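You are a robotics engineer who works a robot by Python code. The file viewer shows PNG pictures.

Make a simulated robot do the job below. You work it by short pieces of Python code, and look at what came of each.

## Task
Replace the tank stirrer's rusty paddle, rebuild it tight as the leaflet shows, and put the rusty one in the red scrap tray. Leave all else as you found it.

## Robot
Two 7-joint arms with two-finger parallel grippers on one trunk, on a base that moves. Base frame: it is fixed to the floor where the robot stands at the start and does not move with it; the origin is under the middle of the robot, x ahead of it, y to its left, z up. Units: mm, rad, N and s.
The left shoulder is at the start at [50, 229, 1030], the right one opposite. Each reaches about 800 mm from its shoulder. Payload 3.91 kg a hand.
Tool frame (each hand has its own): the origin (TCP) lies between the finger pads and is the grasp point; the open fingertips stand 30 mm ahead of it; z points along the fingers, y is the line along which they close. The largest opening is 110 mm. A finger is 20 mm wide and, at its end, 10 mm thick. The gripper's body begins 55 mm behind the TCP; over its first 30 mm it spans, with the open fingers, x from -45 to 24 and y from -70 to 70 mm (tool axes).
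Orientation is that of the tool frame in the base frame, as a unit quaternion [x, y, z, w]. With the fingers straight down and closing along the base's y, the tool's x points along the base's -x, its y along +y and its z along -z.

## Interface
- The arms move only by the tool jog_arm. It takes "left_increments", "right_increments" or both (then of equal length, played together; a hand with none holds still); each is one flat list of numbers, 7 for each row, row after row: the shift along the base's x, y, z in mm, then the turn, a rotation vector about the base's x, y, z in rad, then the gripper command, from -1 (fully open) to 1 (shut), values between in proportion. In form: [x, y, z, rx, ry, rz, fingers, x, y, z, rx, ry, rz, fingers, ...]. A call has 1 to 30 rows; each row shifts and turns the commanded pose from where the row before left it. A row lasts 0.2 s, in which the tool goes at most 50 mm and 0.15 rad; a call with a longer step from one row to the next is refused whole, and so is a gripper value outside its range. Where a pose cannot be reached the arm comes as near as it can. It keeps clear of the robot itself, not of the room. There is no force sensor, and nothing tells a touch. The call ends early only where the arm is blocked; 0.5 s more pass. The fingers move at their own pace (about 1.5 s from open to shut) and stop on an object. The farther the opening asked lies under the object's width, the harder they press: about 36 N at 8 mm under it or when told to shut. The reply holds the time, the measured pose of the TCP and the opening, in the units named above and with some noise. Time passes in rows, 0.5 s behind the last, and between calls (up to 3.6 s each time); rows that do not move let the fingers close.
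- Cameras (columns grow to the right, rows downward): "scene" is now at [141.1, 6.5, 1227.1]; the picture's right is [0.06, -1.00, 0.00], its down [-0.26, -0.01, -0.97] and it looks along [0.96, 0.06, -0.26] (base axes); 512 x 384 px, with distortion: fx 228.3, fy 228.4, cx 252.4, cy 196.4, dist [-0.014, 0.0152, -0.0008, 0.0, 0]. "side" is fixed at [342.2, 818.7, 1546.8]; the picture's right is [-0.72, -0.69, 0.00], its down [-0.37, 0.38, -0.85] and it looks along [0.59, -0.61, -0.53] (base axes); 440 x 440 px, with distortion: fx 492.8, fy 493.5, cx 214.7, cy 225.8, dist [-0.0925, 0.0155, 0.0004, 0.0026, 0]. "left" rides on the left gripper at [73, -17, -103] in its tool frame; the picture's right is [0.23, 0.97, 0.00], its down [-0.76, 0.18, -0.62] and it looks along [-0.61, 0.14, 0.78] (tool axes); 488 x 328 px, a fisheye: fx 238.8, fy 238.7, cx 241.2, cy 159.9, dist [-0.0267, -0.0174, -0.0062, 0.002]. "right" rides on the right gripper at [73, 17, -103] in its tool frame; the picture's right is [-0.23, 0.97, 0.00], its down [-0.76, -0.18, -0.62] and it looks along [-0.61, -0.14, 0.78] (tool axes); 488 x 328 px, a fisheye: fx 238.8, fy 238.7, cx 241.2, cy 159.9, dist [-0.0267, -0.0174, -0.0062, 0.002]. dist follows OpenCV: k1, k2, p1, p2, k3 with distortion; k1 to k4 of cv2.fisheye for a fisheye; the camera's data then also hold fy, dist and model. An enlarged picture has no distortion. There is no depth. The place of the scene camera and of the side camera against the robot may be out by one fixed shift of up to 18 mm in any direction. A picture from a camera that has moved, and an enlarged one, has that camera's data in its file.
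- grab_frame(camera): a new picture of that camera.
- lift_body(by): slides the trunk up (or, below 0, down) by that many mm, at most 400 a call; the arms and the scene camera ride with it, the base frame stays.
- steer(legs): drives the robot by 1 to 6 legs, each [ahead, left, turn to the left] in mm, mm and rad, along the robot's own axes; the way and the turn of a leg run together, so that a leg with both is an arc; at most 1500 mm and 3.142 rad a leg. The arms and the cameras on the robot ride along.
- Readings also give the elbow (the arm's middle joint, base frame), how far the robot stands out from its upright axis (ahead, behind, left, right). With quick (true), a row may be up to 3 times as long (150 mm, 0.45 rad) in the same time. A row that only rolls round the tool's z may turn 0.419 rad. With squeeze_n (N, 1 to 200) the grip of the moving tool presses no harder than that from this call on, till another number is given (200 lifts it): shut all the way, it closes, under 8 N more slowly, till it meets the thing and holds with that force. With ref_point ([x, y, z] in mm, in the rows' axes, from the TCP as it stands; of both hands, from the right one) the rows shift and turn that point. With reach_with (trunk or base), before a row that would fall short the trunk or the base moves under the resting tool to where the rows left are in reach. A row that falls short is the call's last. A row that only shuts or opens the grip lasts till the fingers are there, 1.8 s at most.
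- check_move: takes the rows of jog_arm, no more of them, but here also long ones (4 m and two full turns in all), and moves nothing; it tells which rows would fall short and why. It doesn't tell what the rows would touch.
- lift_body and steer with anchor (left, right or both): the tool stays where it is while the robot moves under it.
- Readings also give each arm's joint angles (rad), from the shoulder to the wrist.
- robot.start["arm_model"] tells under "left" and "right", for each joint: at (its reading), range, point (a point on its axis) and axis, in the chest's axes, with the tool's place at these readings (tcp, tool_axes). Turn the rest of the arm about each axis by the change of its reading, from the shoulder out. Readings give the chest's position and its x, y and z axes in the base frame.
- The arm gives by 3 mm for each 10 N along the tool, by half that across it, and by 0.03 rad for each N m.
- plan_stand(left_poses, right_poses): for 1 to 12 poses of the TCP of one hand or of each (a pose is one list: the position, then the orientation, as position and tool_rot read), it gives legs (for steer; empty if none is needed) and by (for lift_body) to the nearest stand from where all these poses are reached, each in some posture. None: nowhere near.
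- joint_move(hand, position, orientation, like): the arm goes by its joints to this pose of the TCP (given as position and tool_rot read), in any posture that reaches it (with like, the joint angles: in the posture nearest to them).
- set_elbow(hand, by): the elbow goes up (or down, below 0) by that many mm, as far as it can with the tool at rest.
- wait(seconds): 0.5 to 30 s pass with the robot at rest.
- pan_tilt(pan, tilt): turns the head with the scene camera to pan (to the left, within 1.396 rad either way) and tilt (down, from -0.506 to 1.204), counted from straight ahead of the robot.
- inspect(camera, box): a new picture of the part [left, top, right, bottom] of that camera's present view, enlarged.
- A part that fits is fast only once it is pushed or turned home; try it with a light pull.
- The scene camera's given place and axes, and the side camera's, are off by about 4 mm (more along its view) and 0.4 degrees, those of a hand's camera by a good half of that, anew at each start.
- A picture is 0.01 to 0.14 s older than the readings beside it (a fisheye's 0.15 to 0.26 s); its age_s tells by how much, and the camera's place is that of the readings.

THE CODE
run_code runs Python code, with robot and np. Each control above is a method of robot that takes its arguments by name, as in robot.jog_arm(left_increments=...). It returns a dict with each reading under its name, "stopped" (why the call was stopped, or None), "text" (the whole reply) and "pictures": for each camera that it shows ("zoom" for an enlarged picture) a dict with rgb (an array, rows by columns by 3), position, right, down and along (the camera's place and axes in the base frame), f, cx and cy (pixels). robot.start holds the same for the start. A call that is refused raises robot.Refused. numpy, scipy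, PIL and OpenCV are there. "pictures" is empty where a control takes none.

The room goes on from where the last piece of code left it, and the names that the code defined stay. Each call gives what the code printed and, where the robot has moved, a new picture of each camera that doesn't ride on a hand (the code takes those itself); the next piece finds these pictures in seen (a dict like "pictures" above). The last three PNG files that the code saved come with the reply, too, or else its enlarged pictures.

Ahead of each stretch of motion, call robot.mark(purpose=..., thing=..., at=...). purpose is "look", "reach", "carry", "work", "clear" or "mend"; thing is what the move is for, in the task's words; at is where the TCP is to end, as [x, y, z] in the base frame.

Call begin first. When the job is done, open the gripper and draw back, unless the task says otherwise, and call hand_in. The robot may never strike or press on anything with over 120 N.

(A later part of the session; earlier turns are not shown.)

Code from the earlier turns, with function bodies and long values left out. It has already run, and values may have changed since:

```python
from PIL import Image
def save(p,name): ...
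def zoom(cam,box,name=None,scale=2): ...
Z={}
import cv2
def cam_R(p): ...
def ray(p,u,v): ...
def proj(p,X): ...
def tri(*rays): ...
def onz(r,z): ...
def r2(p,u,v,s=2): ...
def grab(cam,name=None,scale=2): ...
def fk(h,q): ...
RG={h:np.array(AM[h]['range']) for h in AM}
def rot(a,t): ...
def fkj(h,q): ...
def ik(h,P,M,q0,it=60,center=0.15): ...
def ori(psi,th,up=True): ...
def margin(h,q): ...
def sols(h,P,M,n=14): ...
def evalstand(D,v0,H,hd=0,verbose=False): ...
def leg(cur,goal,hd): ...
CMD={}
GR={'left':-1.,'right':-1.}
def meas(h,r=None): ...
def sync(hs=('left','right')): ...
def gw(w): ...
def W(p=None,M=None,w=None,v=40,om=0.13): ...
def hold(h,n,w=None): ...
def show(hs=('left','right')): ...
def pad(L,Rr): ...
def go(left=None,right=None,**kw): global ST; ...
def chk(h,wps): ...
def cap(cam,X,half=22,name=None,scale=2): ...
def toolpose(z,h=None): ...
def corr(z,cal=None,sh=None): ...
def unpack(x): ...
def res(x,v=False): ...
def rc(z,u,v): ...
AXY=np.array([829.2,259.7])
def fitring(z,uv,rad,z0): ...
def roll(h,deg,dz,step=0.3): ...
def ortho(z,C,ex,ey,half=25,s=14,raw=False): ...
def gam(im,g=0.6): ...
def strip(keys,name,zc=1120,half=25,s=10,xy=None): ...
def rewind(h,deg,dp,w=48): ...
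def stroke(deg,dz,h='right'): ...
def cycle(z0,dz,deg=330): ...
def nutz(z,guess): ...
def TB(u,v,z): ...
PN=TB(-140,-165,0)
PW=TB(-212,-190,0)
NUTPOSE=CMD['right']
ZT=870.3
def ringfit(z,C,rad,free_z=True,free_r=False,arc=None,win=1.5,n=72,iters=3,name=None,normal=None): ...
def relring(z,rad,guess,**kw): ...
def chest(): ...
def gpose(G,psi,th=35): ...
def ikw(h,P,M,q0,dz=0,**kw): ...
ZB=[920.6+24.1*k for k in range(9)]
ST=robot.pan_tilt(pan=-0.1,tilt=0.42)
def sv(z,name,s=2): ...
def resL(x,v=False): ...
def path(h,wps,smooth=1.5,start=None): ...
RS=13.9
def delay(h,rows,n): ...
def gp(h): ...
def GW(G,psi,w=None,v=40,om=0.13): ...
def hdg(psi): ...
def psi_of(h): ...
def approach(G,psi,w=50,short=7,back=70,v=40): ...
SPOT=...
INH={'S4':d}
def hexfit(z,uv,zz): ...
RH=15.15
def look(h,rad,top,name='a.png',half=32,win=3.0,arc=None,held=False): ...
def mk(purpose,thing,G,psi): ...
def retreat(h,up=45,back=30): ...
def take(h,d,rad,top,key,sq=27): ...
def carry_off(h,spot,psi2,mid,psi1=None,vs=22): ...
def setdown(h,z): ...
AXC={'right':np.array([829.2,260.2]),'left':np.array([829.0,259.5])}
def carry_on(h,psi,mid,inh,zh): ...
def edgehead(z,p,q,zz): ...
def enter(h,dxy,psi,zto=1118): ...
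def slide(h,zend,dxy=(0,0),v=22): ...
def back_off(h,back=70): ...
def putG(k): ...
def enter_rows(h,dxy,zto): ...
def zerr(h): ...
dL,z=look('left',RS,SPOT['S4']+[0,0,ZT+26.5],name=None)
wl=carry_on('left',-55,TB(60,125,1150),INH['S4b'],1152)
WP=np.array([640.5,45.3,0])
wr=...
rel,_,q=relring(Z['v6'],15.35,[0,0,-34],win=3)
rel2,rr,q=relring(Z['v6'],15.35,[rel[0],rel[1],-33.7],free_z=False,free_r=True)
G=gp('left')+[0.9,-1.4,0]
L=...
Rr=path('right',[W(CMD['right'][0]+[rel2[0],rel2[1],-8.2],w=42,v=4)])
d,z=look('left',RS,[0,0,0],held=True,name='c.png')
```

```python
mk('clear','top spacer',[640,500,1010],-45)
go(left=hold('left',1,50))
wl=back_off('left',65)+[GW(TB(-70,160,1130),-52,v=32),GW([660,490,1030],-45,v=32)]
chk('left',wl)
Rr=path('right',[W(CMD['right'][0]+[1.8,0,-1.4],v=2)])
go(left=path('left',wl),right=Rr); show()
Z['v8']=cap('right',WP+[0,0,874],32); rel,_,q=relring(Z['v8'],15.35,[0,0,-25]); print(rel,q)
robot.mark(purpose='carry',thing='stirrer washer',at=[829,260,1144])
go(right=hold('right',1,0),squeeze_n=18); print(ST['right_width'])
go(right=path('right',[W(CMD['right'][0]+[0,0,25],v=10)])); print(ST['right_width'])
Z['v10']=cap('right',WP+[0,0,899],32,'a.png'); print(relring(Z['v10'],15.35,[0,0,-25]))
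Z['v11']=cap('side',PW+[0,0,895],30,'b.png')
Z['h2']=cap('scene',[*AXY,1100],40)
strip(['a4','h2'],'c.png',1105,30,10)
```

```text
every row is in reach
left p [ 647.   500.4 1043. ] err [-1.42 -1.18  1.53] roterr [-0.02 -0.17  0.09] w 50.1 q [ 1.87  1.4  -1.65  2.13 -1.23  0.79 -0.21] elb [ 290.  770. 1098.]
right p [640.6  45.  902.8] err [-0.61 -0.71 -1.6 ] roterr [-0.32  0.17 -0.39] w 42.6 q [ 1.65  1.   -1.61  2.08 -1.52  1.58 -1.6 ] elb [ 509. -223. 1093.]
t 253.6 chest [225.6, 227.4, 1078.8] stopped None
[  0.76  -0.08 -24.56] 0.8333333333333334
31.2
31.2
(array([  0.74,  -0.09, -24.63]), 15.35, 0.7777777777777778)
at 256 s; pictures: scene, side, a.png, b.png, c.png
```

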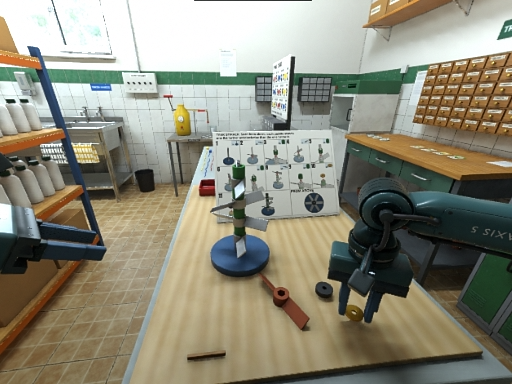

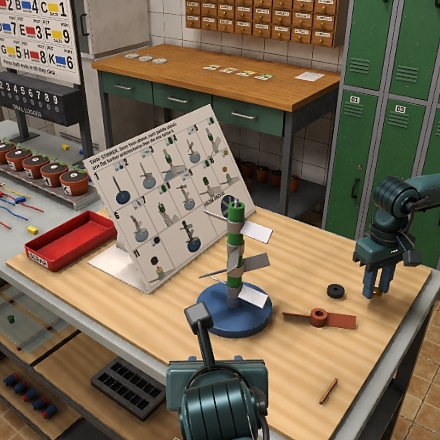

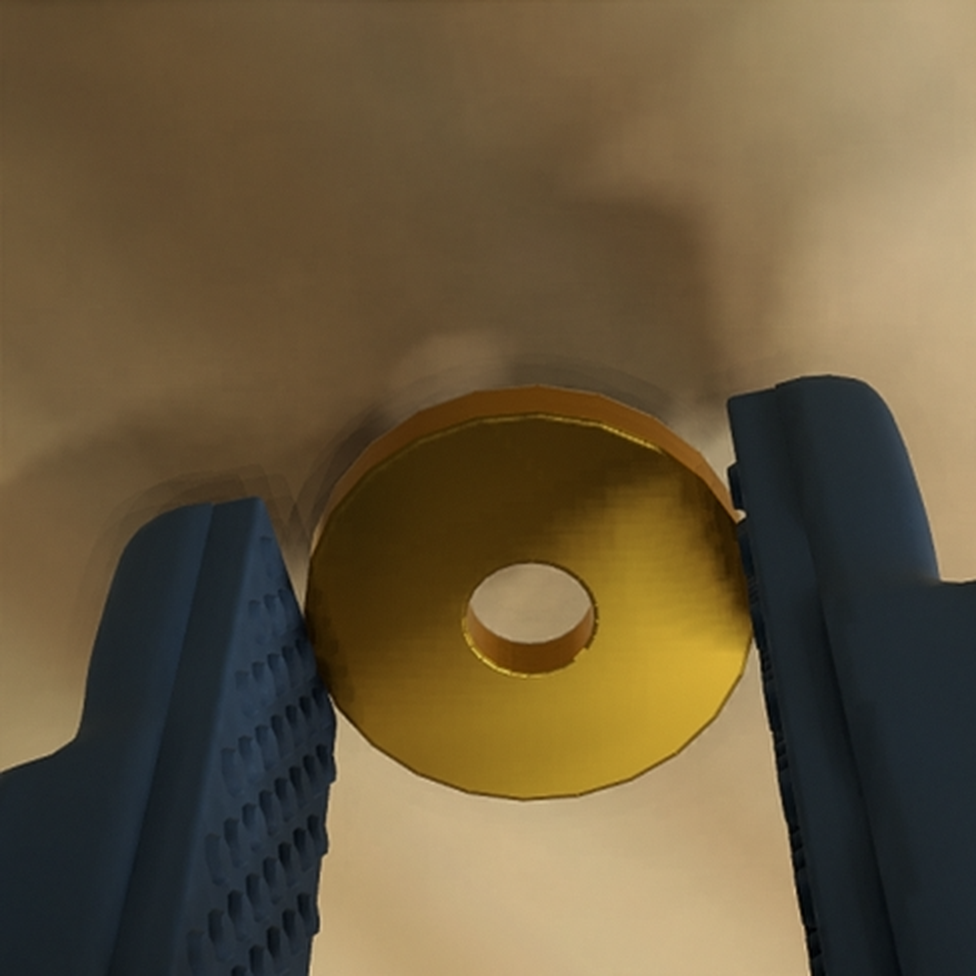

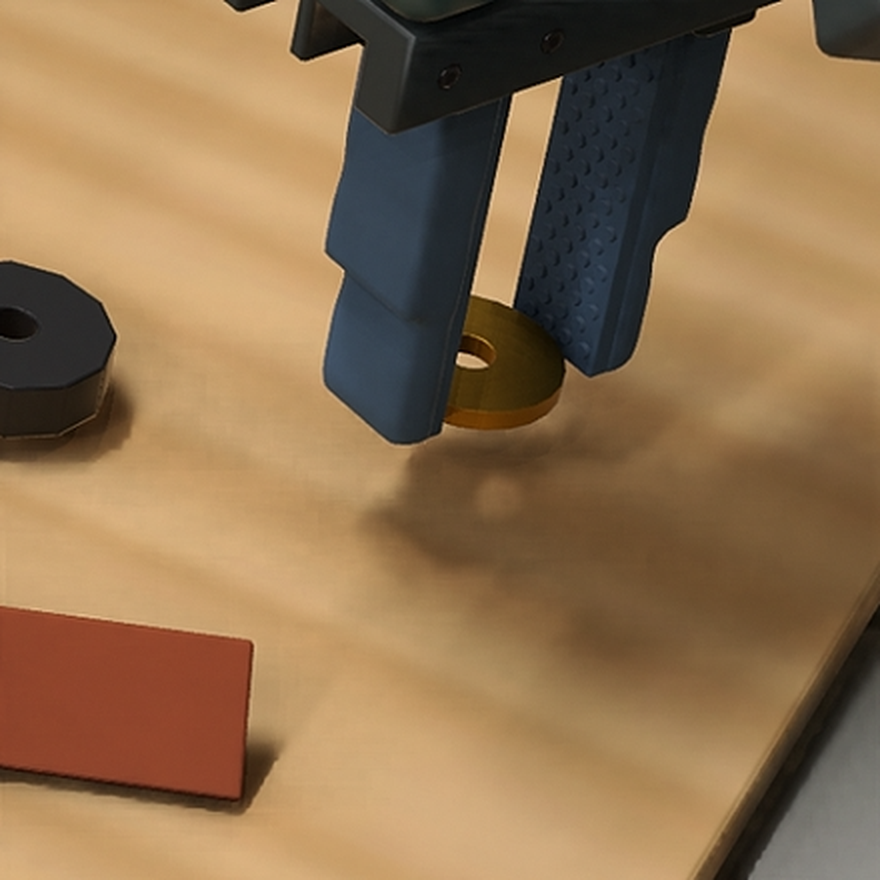

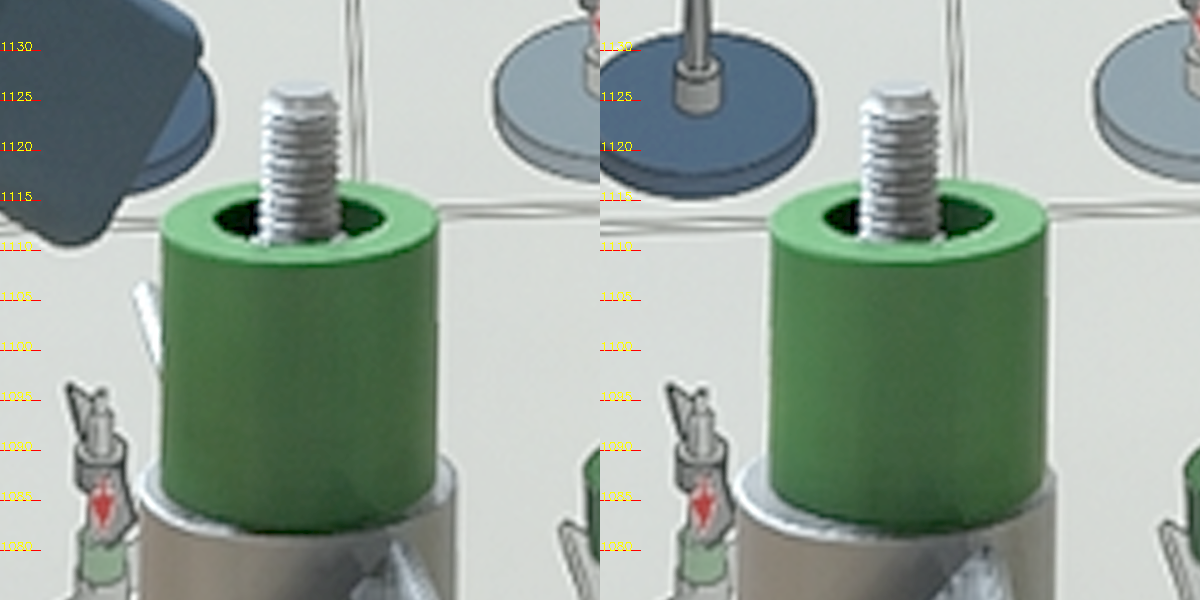

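```python
import inspect as _i
a=grab('scene'); b=grab('side')
Image.fromarray(cv2.resize(np.asarray(a['rgb']),None,fx=2,fy=2,interpolation=cv2.INTER_CUBIC)).save('a.png')
Image.fromarray(cv2.resize(np.asarray(b['rgb']),None,fx=2,fy=2,interpolation=cv2.INTER_CUBIC)).save('b.png')
```

```text
at 256 s; pictures: a.png, b.png
```

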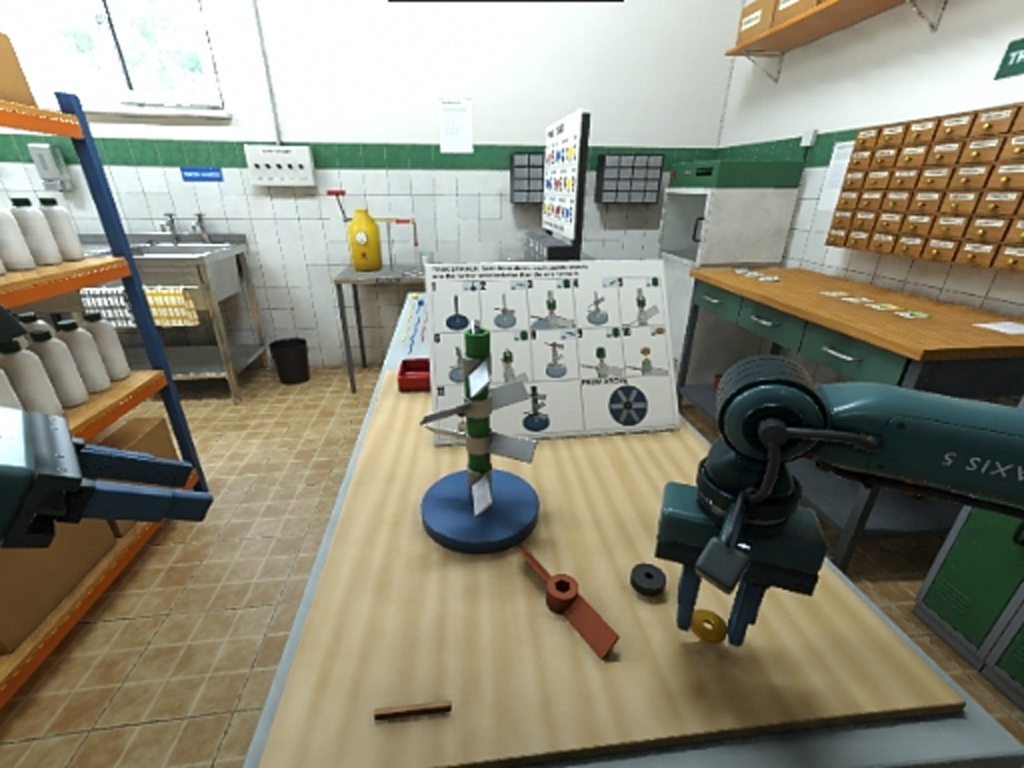

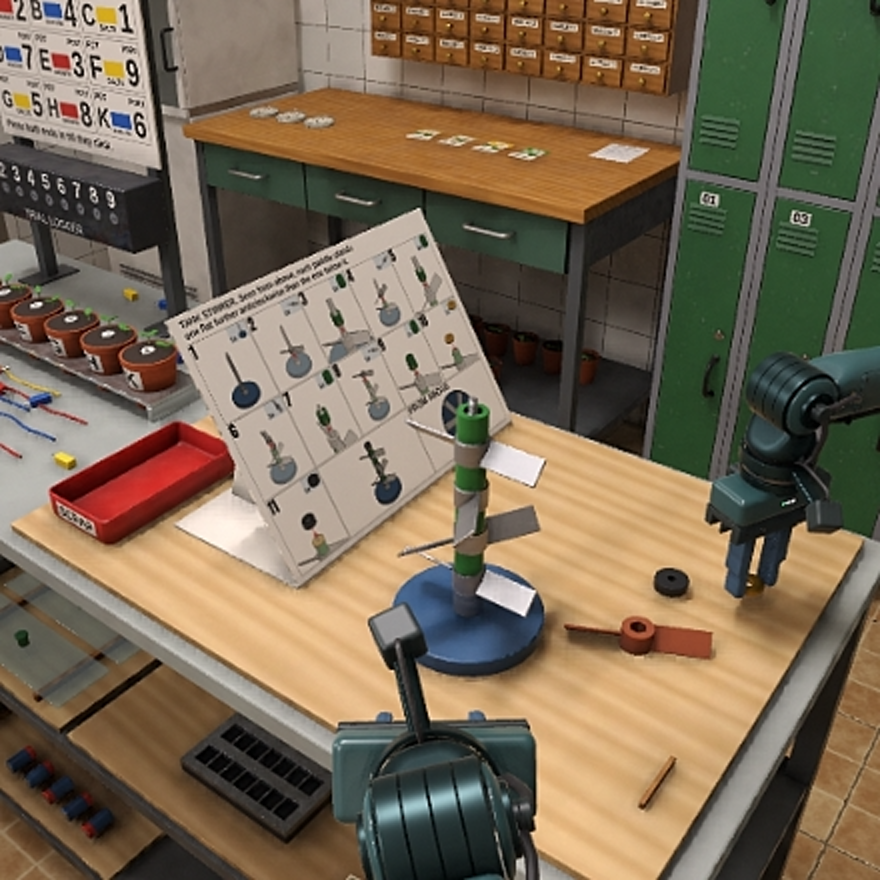

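```python
robot.mark(purpose='carry',thing='washer',at=[828.5,259.8,1146.0])
ST=robot.lift_body(by=176.); print(ST['chest position'],ST['stopped'])
dzl=ST['chest position'][2]-1078.8
for h in ('left','right'): CMD[h]=(CMD[h][0]+[0,0,dzl],CMD[h][1])
show()
M=ori(160,90)
wps=[W([770,190,1185],M),W([828.5,259.8,1185],M,v=30),W([828.5,259.8,1166],M,v=15)]
r=chk('right',wps)
```

```text
[225.9, 228.4, 1252.6] None
left p [ 648.4  501.3 1218.5] err [-0.02 -0.28  3.23] roterr [ 0.13 -0.07  0.15] w 50.1 q [ 1.93  1.4  -1.69  2.13 -1.22  0.78 -0.21] elb [ 288.  771. 1276.]
right p [ 641.1   45.8 1103.2] err [-0.11  0.09 -0.  ] roterr [-0.32  0.17 -0.39] w 31.2 q [ 1.71  1.   -1.61  2.07 -1.46  1.61 -1.61] elb [ 508. -224. 1282.]
t 258.7 chest [225.9, 228.4, 1252.6] stopped None
every row is in reach
at 259 s; pictures: scene, side
```

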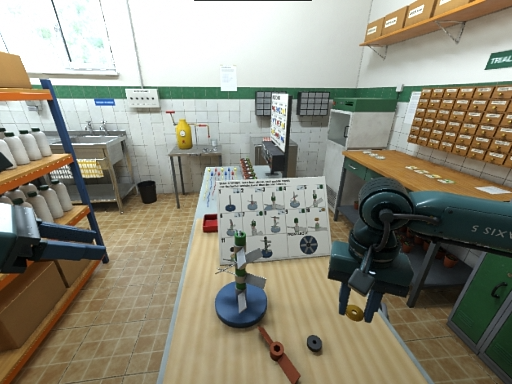

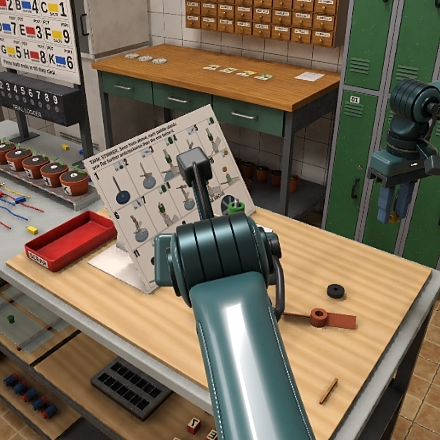

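```python
go(right=path('right',wps)); show(['right'])
s=cap('side',[*AXY,1128],32); c=cap('scene',[*AXY,1128],40); h=cap('right',[*AXY,1135],35,'c.png')
strip([s,c],'a.png',zc=1128,half=28)
print(toolpose(h)[0]); Z['w1']=(s,c,h)
```

```text
right p [ 827.9  261.6 1166.3] err [-0.6  1.8  0.3] roterr [-0.21  0.15 -0.39] w 31.2 q [ 1.75 -0.05 -1.57  0.58 -1.46  1.72 -2.04] elb [ 596.   75. 1310.]
t 261.5 chest [225.7, 228.5, 1252.6] stopped None
[ 829.18  260.76 1165.29]
at 262 s; pictures: scene, side, c.png, a.png
```

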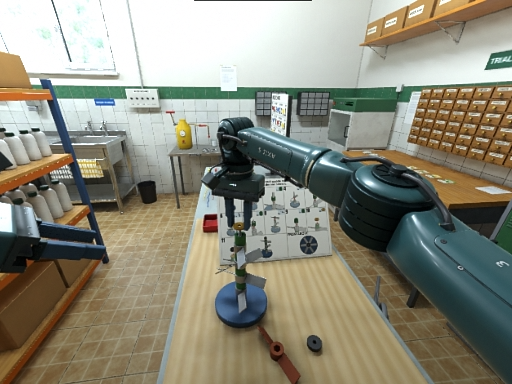

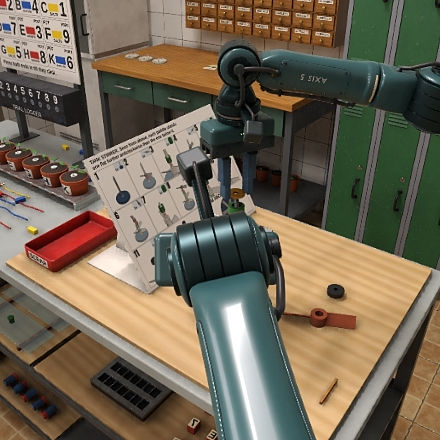

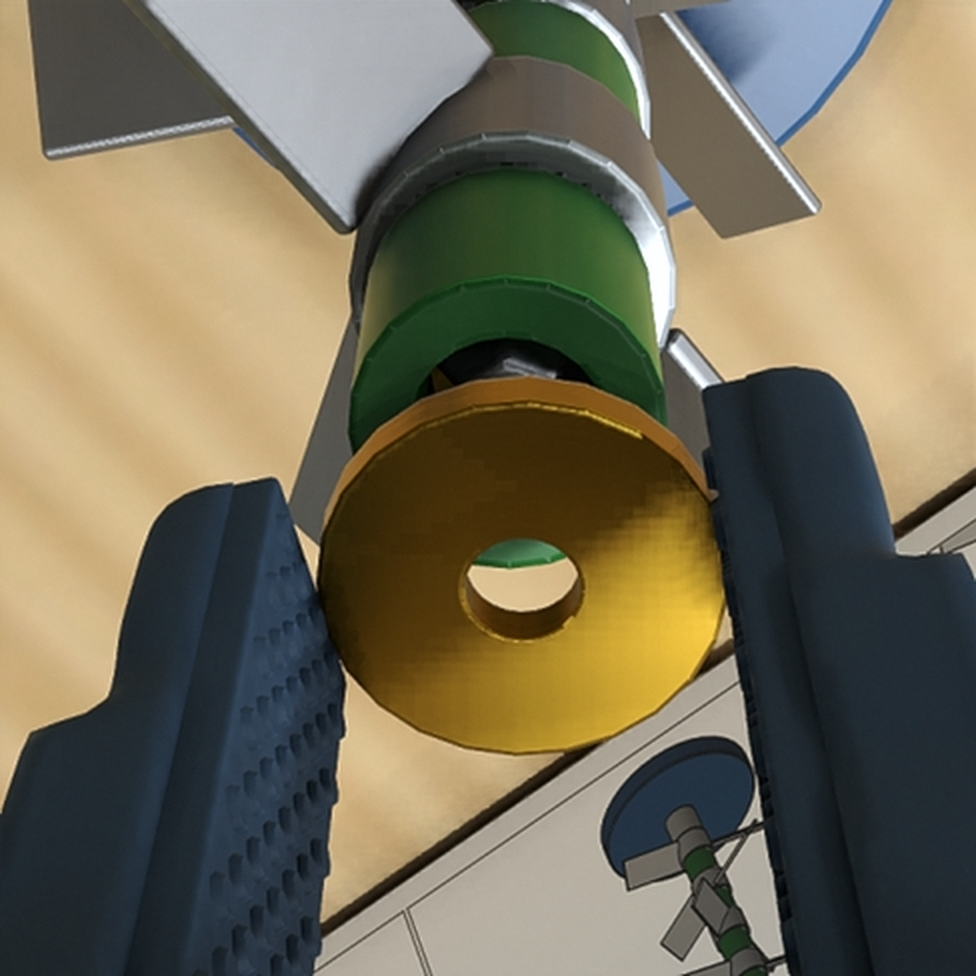

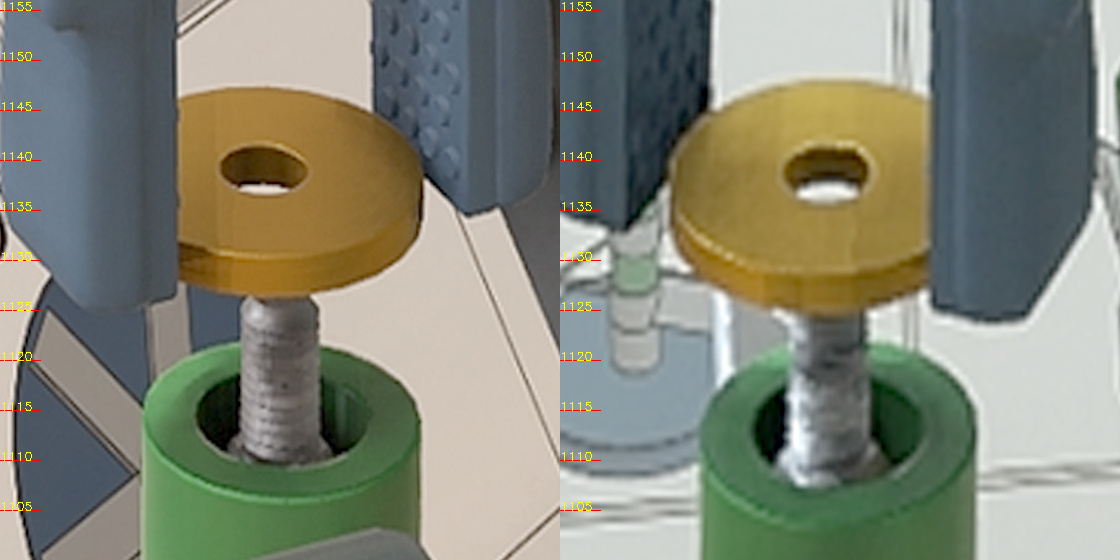

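```python
p=CMD['right'][0]+[-2.3,-0.1,-6.5]
go(right=path('right',[W(p,v=5)],smooth=1)); show(['right'])
s=cap('side',[*AXY,1128],32); c=cap('scene',[*AXY,1128],40)
strip([s,c],'a.png',zc=1125,half=25)
```

```text
right p [ 825.6  260.1 1159.9] err [-0.6  0.4  0.4] roterr [-0.21  0.15 -0.39] w 31.2 q [ 1.74 -0.03 -1.57  0.64 -1.46  1.71 -2.01] elb [ 599.   68. 1308.]
t 262.4 chest [225.7, 228.4, 1252.6] stopped None
at 262 s; pictures: scene, side, a.png
```

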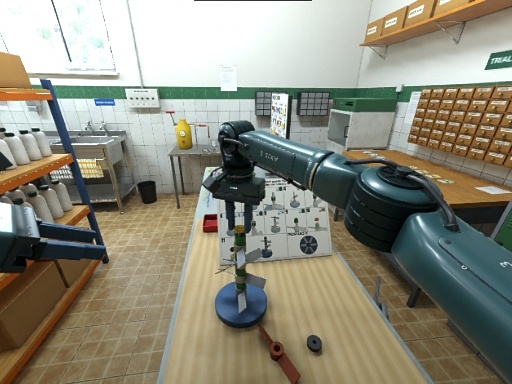

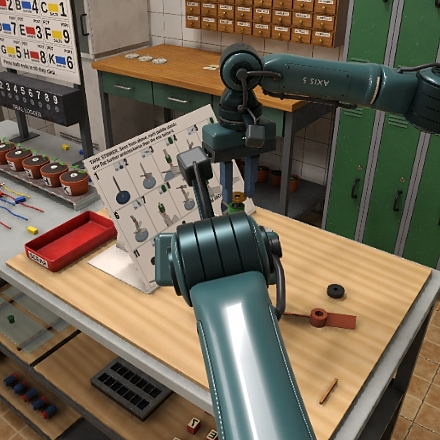

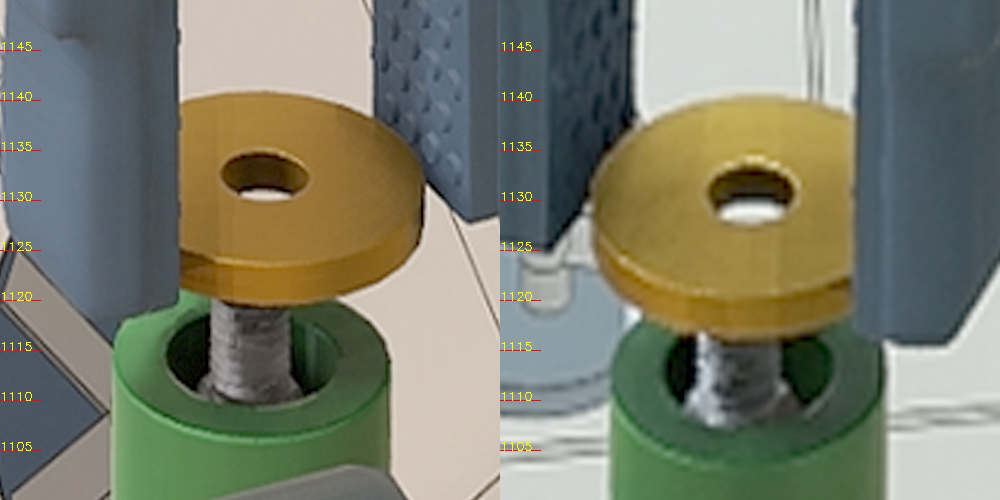

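```python
p=CMD['right'][0]+[0.6,1.2,0]
go(right=path('right',[W(p,v=1.0),W(p+[0,0,-6],v=2.0)],smooth=1)); show(['right'])
s=cap('side',[*AXY,1125],32); c=cap('scene',[*AXY,1125],40)
strip([s,c],'a.png',zc=1122,half=25)
```

```text
right p [ 826.3  262.3 1153.8] err [-0.5  1.4  0.3] roterr [-0.21  0.15 -0.39] w 31.2 q [ 1.74 -0.03 -1.58  0.62 -1.47  1.7  -2.01] elb [ 601.   70. 1304.]
t 263.9 chest [225.7, 228.4, 1252.6] stopped None
at 264 s; pictures: scene, side, a.png
```

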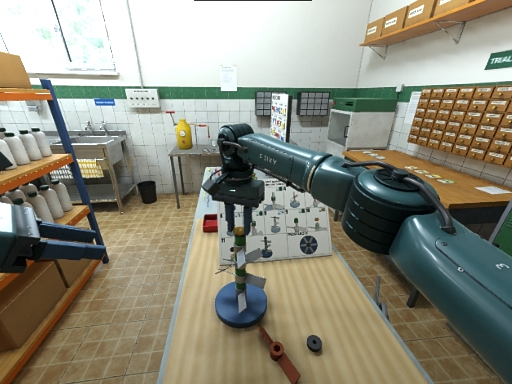

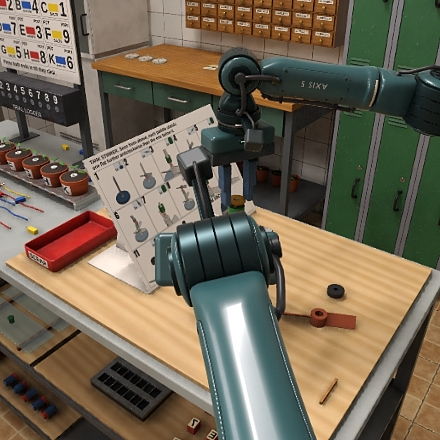

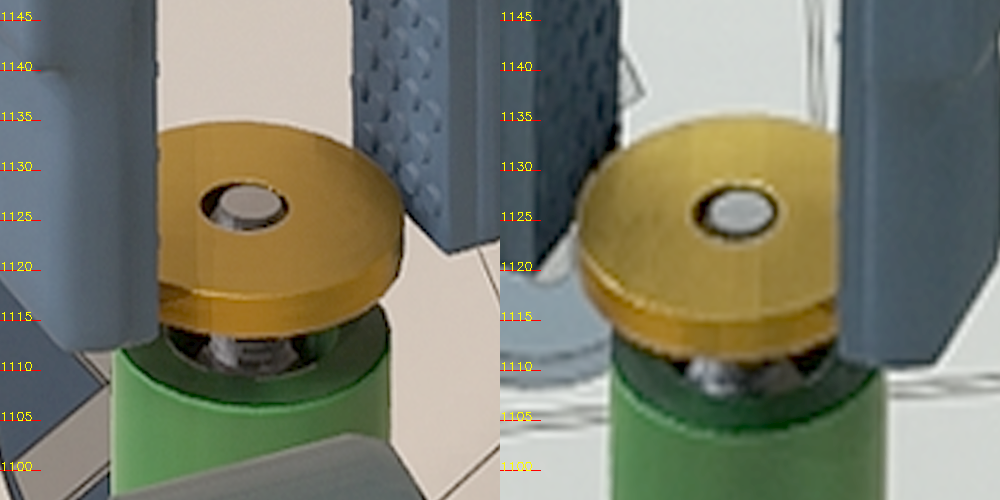

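```python
p=CMD['right'][0]+[-0.3,-0.2,-9.0]
go(right=path('right',[W(p,v=3.0)],smooth=1)); show(['right'])
s=cap('side',[*AXY,1120],32); c=cap('scene',[*AXY,1120],40)
strip([s,c],'a.png',zc=1120,half=25)
print(NUTPOSE, PN)
```

```text
right p [ 827.3  261.  1144.6] err [0.8 0.3 0.1] roterr [-0.21  0.15 -0.39] w 31.2 q [ 1.72 -0.03 -1.58  0.64 -1.47  1.69 -2.01] elb [ 603.   65. 1301.]
t 265.1 chest [225.6, 228.3, 1252.7] stopped None
(array([710.14,  79.01, 903.5 ]), array([[-0.94,  0.34, -0.  ],
       [ 0.34,  0.94,  0.  ],
       [ 0.  , -0.  , -1.  ]])) [710.14  79.01   0.  ]
at 265 s; pictures: scene, side, a.png
```

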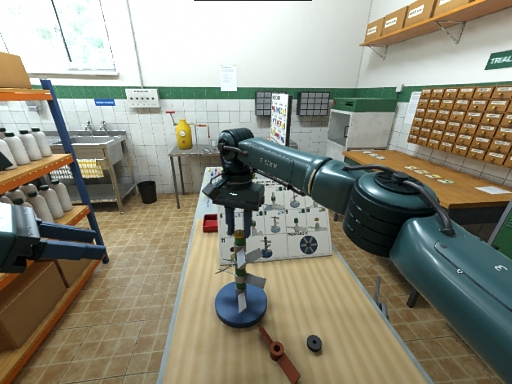

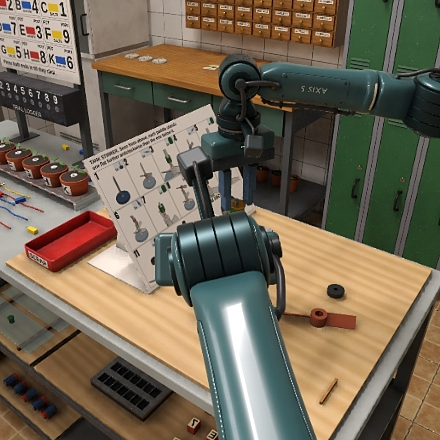

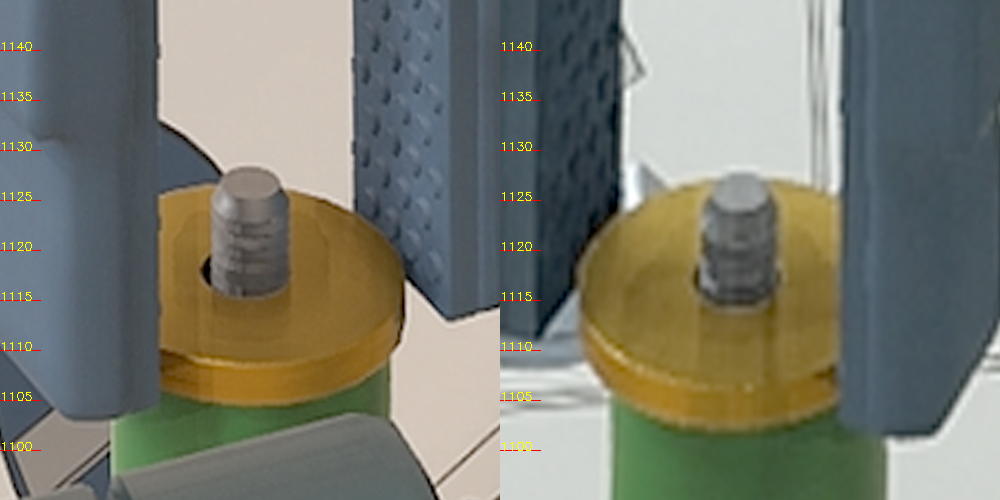

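```python
p=CMD['right'][0]; M=ori(160,90)
wps=[W(p+[0,0,28],M,v=20),W([760,140,1172],M),W([710.1,79,1100],M),W([710.1,79,1000],M),W([710.1,79,940],M),W([710.1,79,903],M)]
r=chk('right',wps)
q=np.array(ST['right_joint angles'])
for wp in wps:
    q,e,pts=ikw('right',wp['p'],wp['M'],q); print(wp['p'],q,e,margin('right',q))
print(RG['right'])
```

```text
every row is in reach
[ 826.5  260.7 1172.5] [ 1.81 -0.05 -1.72  0.59 -1.3   1.68 -2.05] 1.7128352308229297e-13 0.3252369383336675
[760, 140, 1172] [ 1.96  0.5  -1.82  1.41 -1.23  1.58 -1.82] 1.278210746535859e-13 0.430619924615687
[710.1, 79, 1100] [ 1.82  0.79 -1.78  1.77 -1.4   1.51 -1.73] 1.6877283024189631e-13 0.5017144434241965
[710.1, 79, 1000] [ 1.55  0.78 -1.74  1.75 -1.62  1.39 -1.71] 1.943865140755375e-13 0.6132885211620827
[710.1, 79, 940] [ 1.38  0.76 -1.71  1.69 -1.74  1.33 -1.72] 3.001458187769875e-13 0.6802898019289421
[710.1, 79, 903] [ 1.29  0.74 -1.69  1.64 -1.81  1.28 -1.73] 1.9541499052455774e-13 0.7251648892091518
[[-1.15  2.97]
 [-0.4   2.57]
 [-2.57  2.57]
 [ 0.03  2.51]
 [-2.86  2.86]
 [-2.01  2.01]
 [-3.    3.  ]]
at 265 s; pictures: scene, side
```

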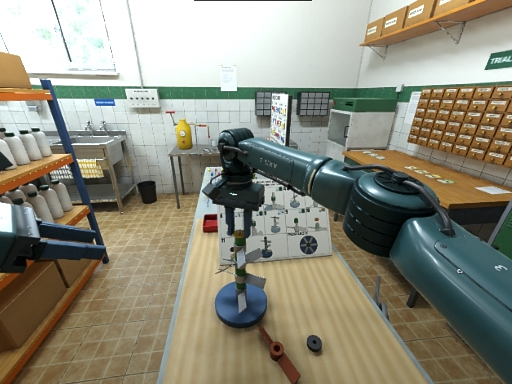

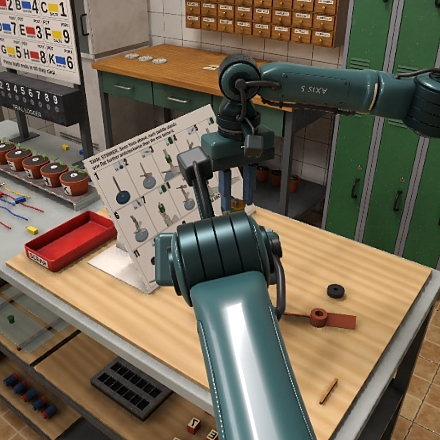

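```python
robot.mark(purpose='clear',thing='washer',at=[float(x) for x in p+[0,0,28]])
a=hold('right',1,52); GR['right']=gw(52)
go(right=np.vstack([a,path('right',[W(p+[0,0,26],M,v=16)],smooth=1)]))
robot.mark(purpose='reach',thing='nut',at=[710.1,79.0,903.0])
wps=[W([760,140,1172],M),W([710.1,79,1090],M),W([710.1,79,965],M),W([710.1,79,930],M,v=20)]
go(right=path('right',wps)); show(['right'])
s=cap('side',[*AXY,1120],32); c=cap('scene',[*AXY,1120],40)
strip([s,c],'a.png',zc=1120,half=25)
h=cap('right',[710.1,79,886.3],35,'c.png'); print(toolpose(h)[0]); Z['nu1']=h
s=cap('side',[710.1,79,895],50,'b.png')
```

```text
right p [709.7  78.8 930.4] err [-0.4 -0.2  0.4] roterr [-0.41  0.31 -0.39] w 52.3 q [ 1.38  0.74 -1.74  1.67 -1.75  1.3  -1.72] elb [ 558. -160. 1206.]
t 269.8 chest [226.3, 229.3, 1254.8] stopped None
[711.34  78.36 929.47]
at 270 s; pictures: scene, side, a.png, c.png, b.png
```

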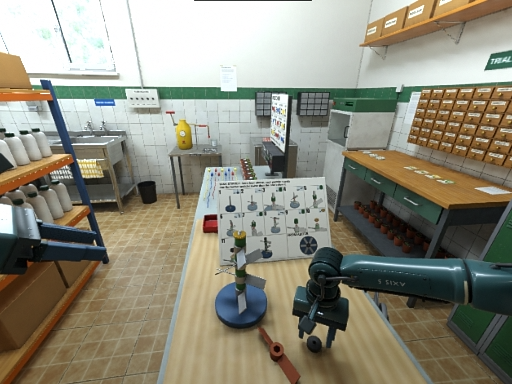

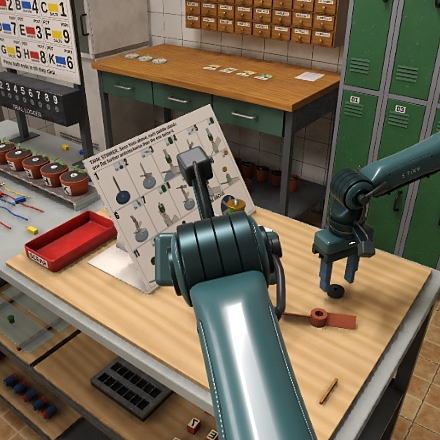

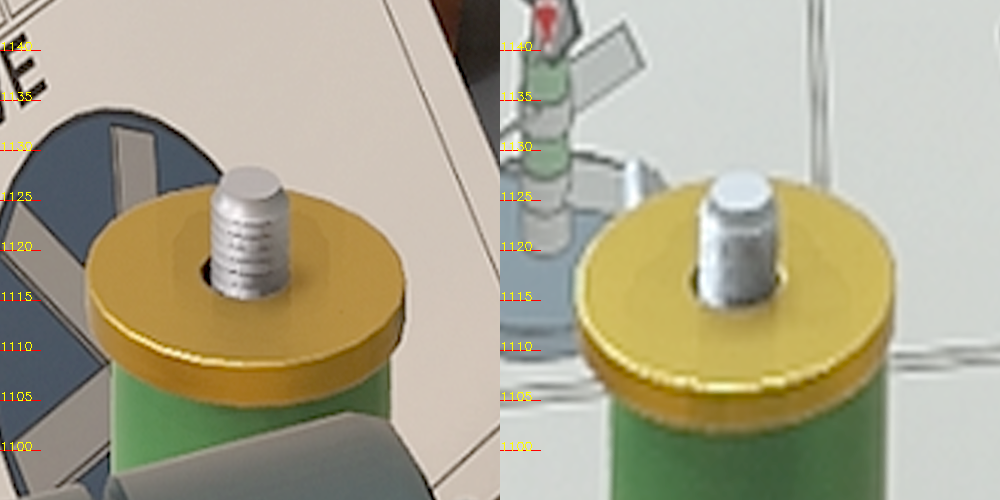

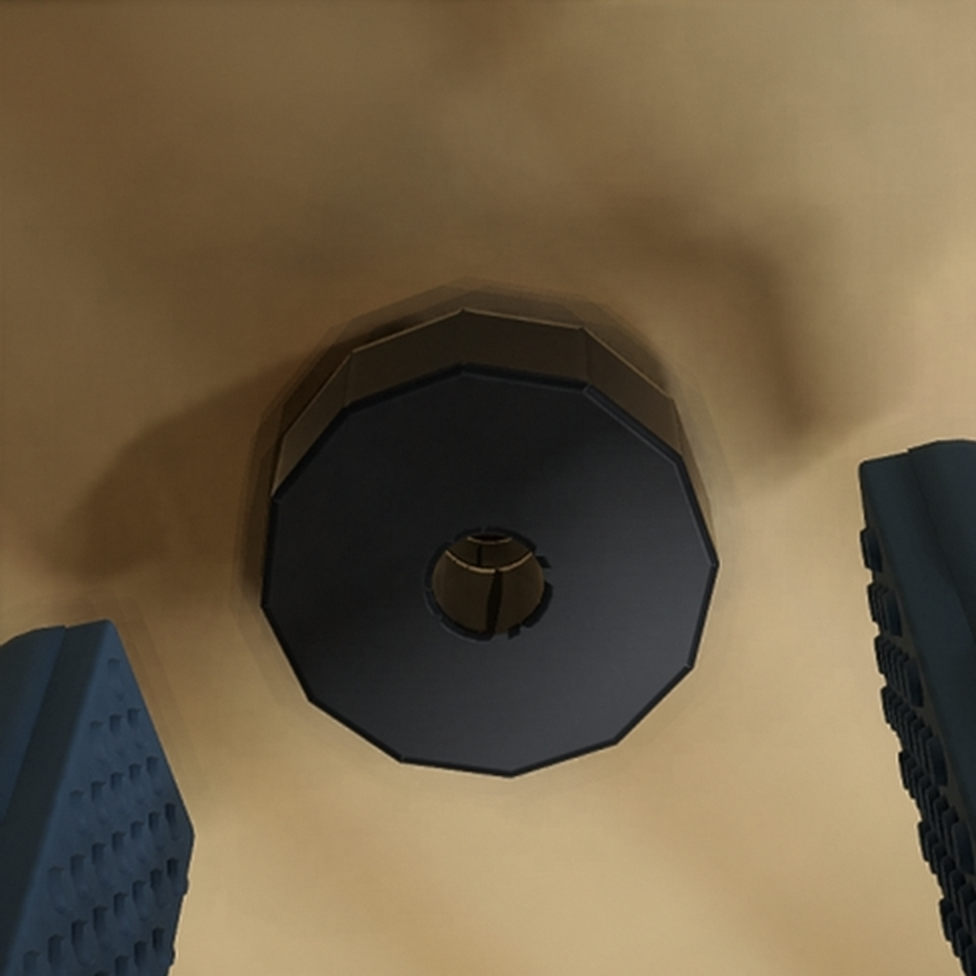

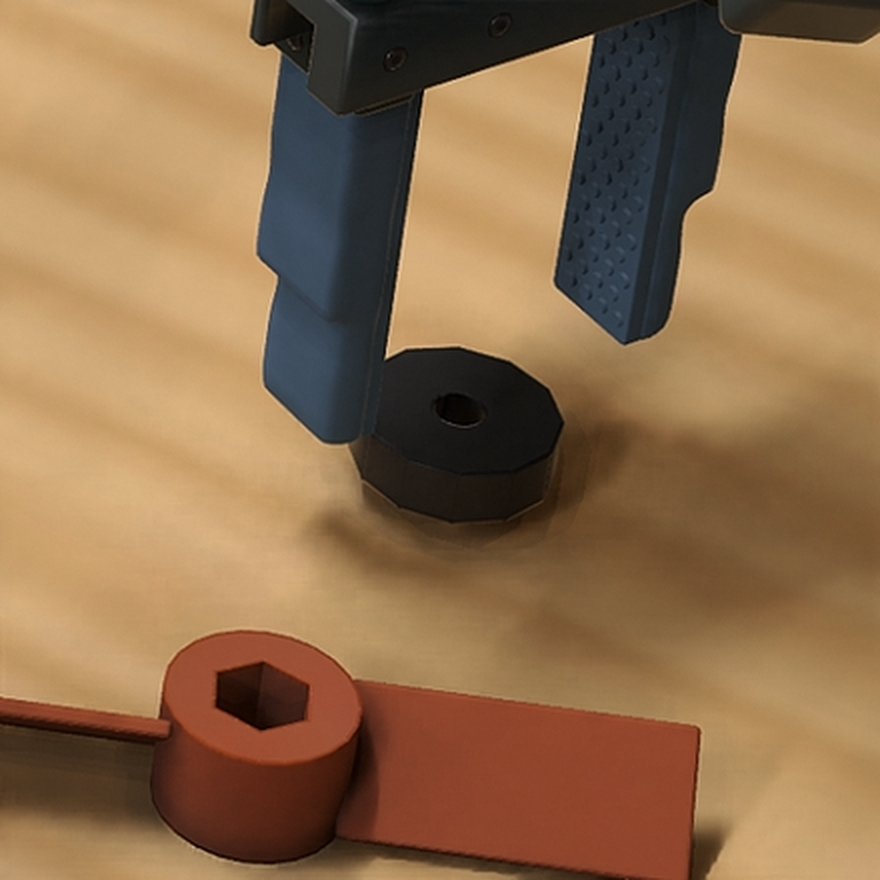

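```python
h=Z['nu1']
uv=[(464,364),(587,384),(681,457),(718,564),(693,668),(617,743),(512,777),(403,761),(310,701),(262,607),(272,497),(344,407)]
x,e=fitring(h,uv,17.9,886.3); tp,tM=toolpose(h); print(x,e,x-tp,tp-CMD['right'][0])
P=np.array([onz(rc(h,u,v),x[2]) for u,v in uv]); ang=np.degrees(np.arctan2(P[:,1]-x[1],P[:,0]-x[0])); print(ang%30, np.degrees(np.arctan2(tM[1,1],tM[0,1])))
print(tM)
```

```text
[711.41  76.19 885.28] 0.09837038603596326 [  0.07  -2.17 -44.19] [ 1.24 -0.64 -0.53]
[2.39 2.98 3.4  2.77 2.56 2.93 3.11 3.5  3.22 3.56 2.84 2.98] 69.51696633699824
[[-0.94  0.35 -0.  ]
 [ 0.35  0.94 -0.01]
 [ 0.   -0.01 -1.  ]]
at 270 s; pictures: none, as the robot has not moved
```

```python
M=ori(168.5,90); pg=CMD['right'][0]+[0,-1.9,-27]
go(right=path('right',[W(pg+[0,0,12],M,v=12),W(pg,M,v=8)],smooth=1))
go(right=hold('right',1,0),squeeze_n=200); show(['right'])
h=cap('right',pg+[0,0,-17],35,'c.png'); Z['nu2']=h; print(toolpose(h)[0])
```

```text
right p [710.4  76.8 903.9] err [ 0.3 -0.3  0.9] roterr [-0.44  0.16 -0.09] w 32.9 q [ 1.34  0.73 -1.76  1.63 -1.78  1.24 -1.87] elb [ 556. -158. 1196.]
t 271.7 chest [226.4, 229.3, 1254.8] stopped None
[710.89  75.92 904.6 ]
at 272 s; pictures: scene, side, c.png
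```

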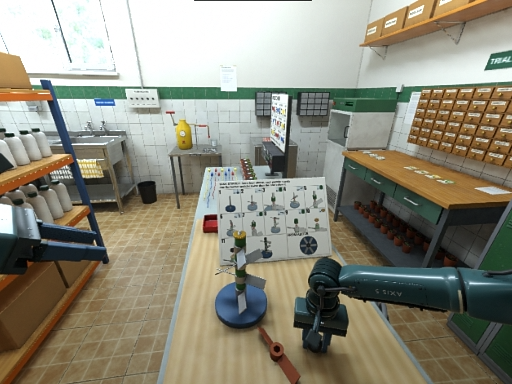

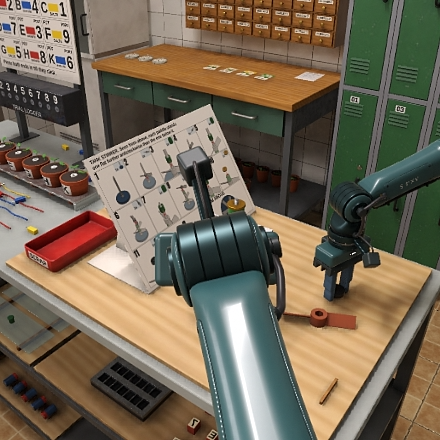

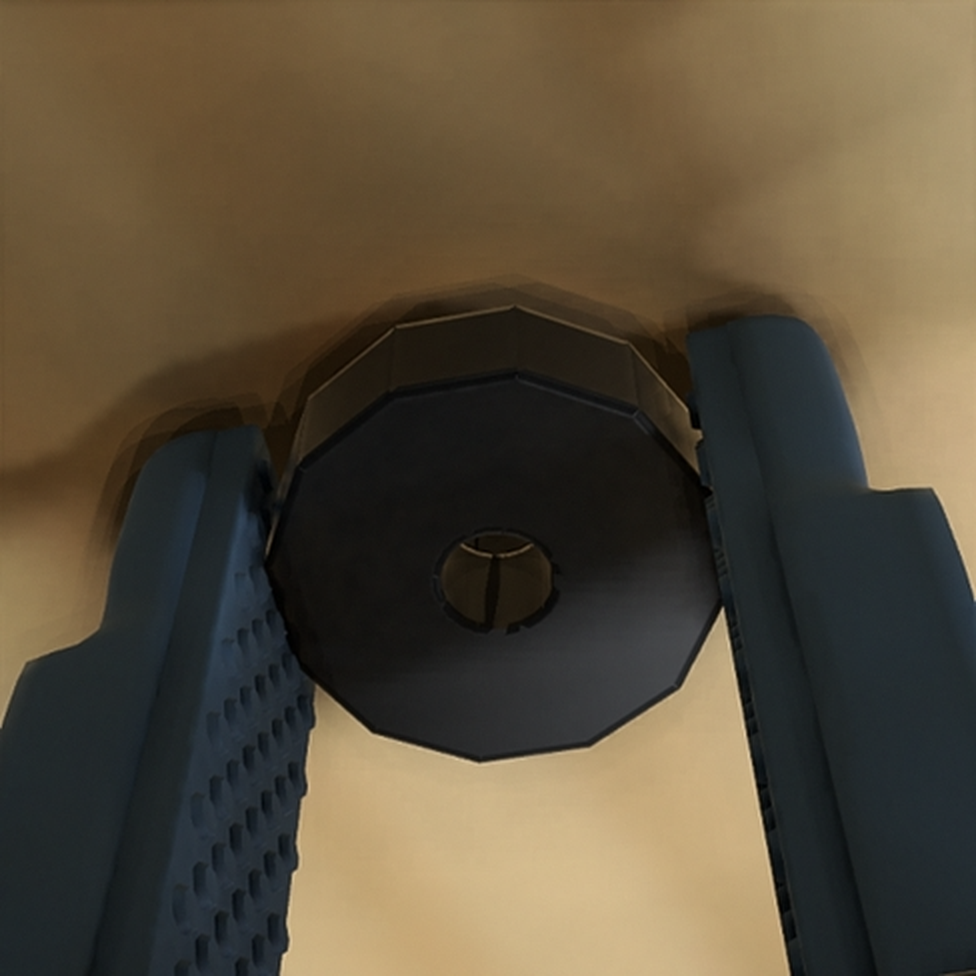

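```python
h=Z['nu2']
uv=[(518,370),(642,411),(679,687),(593,747),(481,762),(375,734),(299,468),(388,391)]
x,e=fitring(h,uv,17.9,886.3); tp,tM=toolpose(h); print(x,e,x-tp,tM.T@(x-tp))
M2=ori(208,90)
robot.mark(purpose='carry',thing='nut',at=[828.0,260.0,1156.0])
p0=CMD['right'][0]
wps=[W(p0+[0,0,25],None,v=20),W([715,85,1090],ori(185,90)),W([770,165,1184],ori(200,90)),W([827.6,260.2,1184],M2,v=30),W([827.6,260.2,1165],M2,v=12)]
r=chk('right',wps)
if 'every row' in r['text']:
    go(right=path('right',wps)); show(['right'])
    s=cap('side',[*AXY,1135],34,'b.png'); c=cap('scene',[*AXY,1135],40); h=cap('right',[*AXY,1140],35,'c.png')
    strip([s,c],'a.png',zc=1135,half=28)
    print(toolpose(h)[0]); Z['nu3']=(s,c,h)
```

```text
[711.48  75.6  888.02] 0.20352671889890672 [  0.59  -0.32 -16.58] [-0.67 -0.07 16.58]
every row is in reach
right p [ 827.5  262.6 1165.3] err [-0.1  2.4  0.3] roterr [-0.31 -0.19 -0.23] w 32.9 q [ 1.75 -0.04 -1.57  0.6  -1.47  1.72 -2.86] elb [ 600.   72. 1310.]
t 275.3 chest [226.4, 229.5, 1254.4] stopped None
[ 829.02  261.   1165.01]
at 275 s; pictures: scene, side, b.png, c.png, a.png
```

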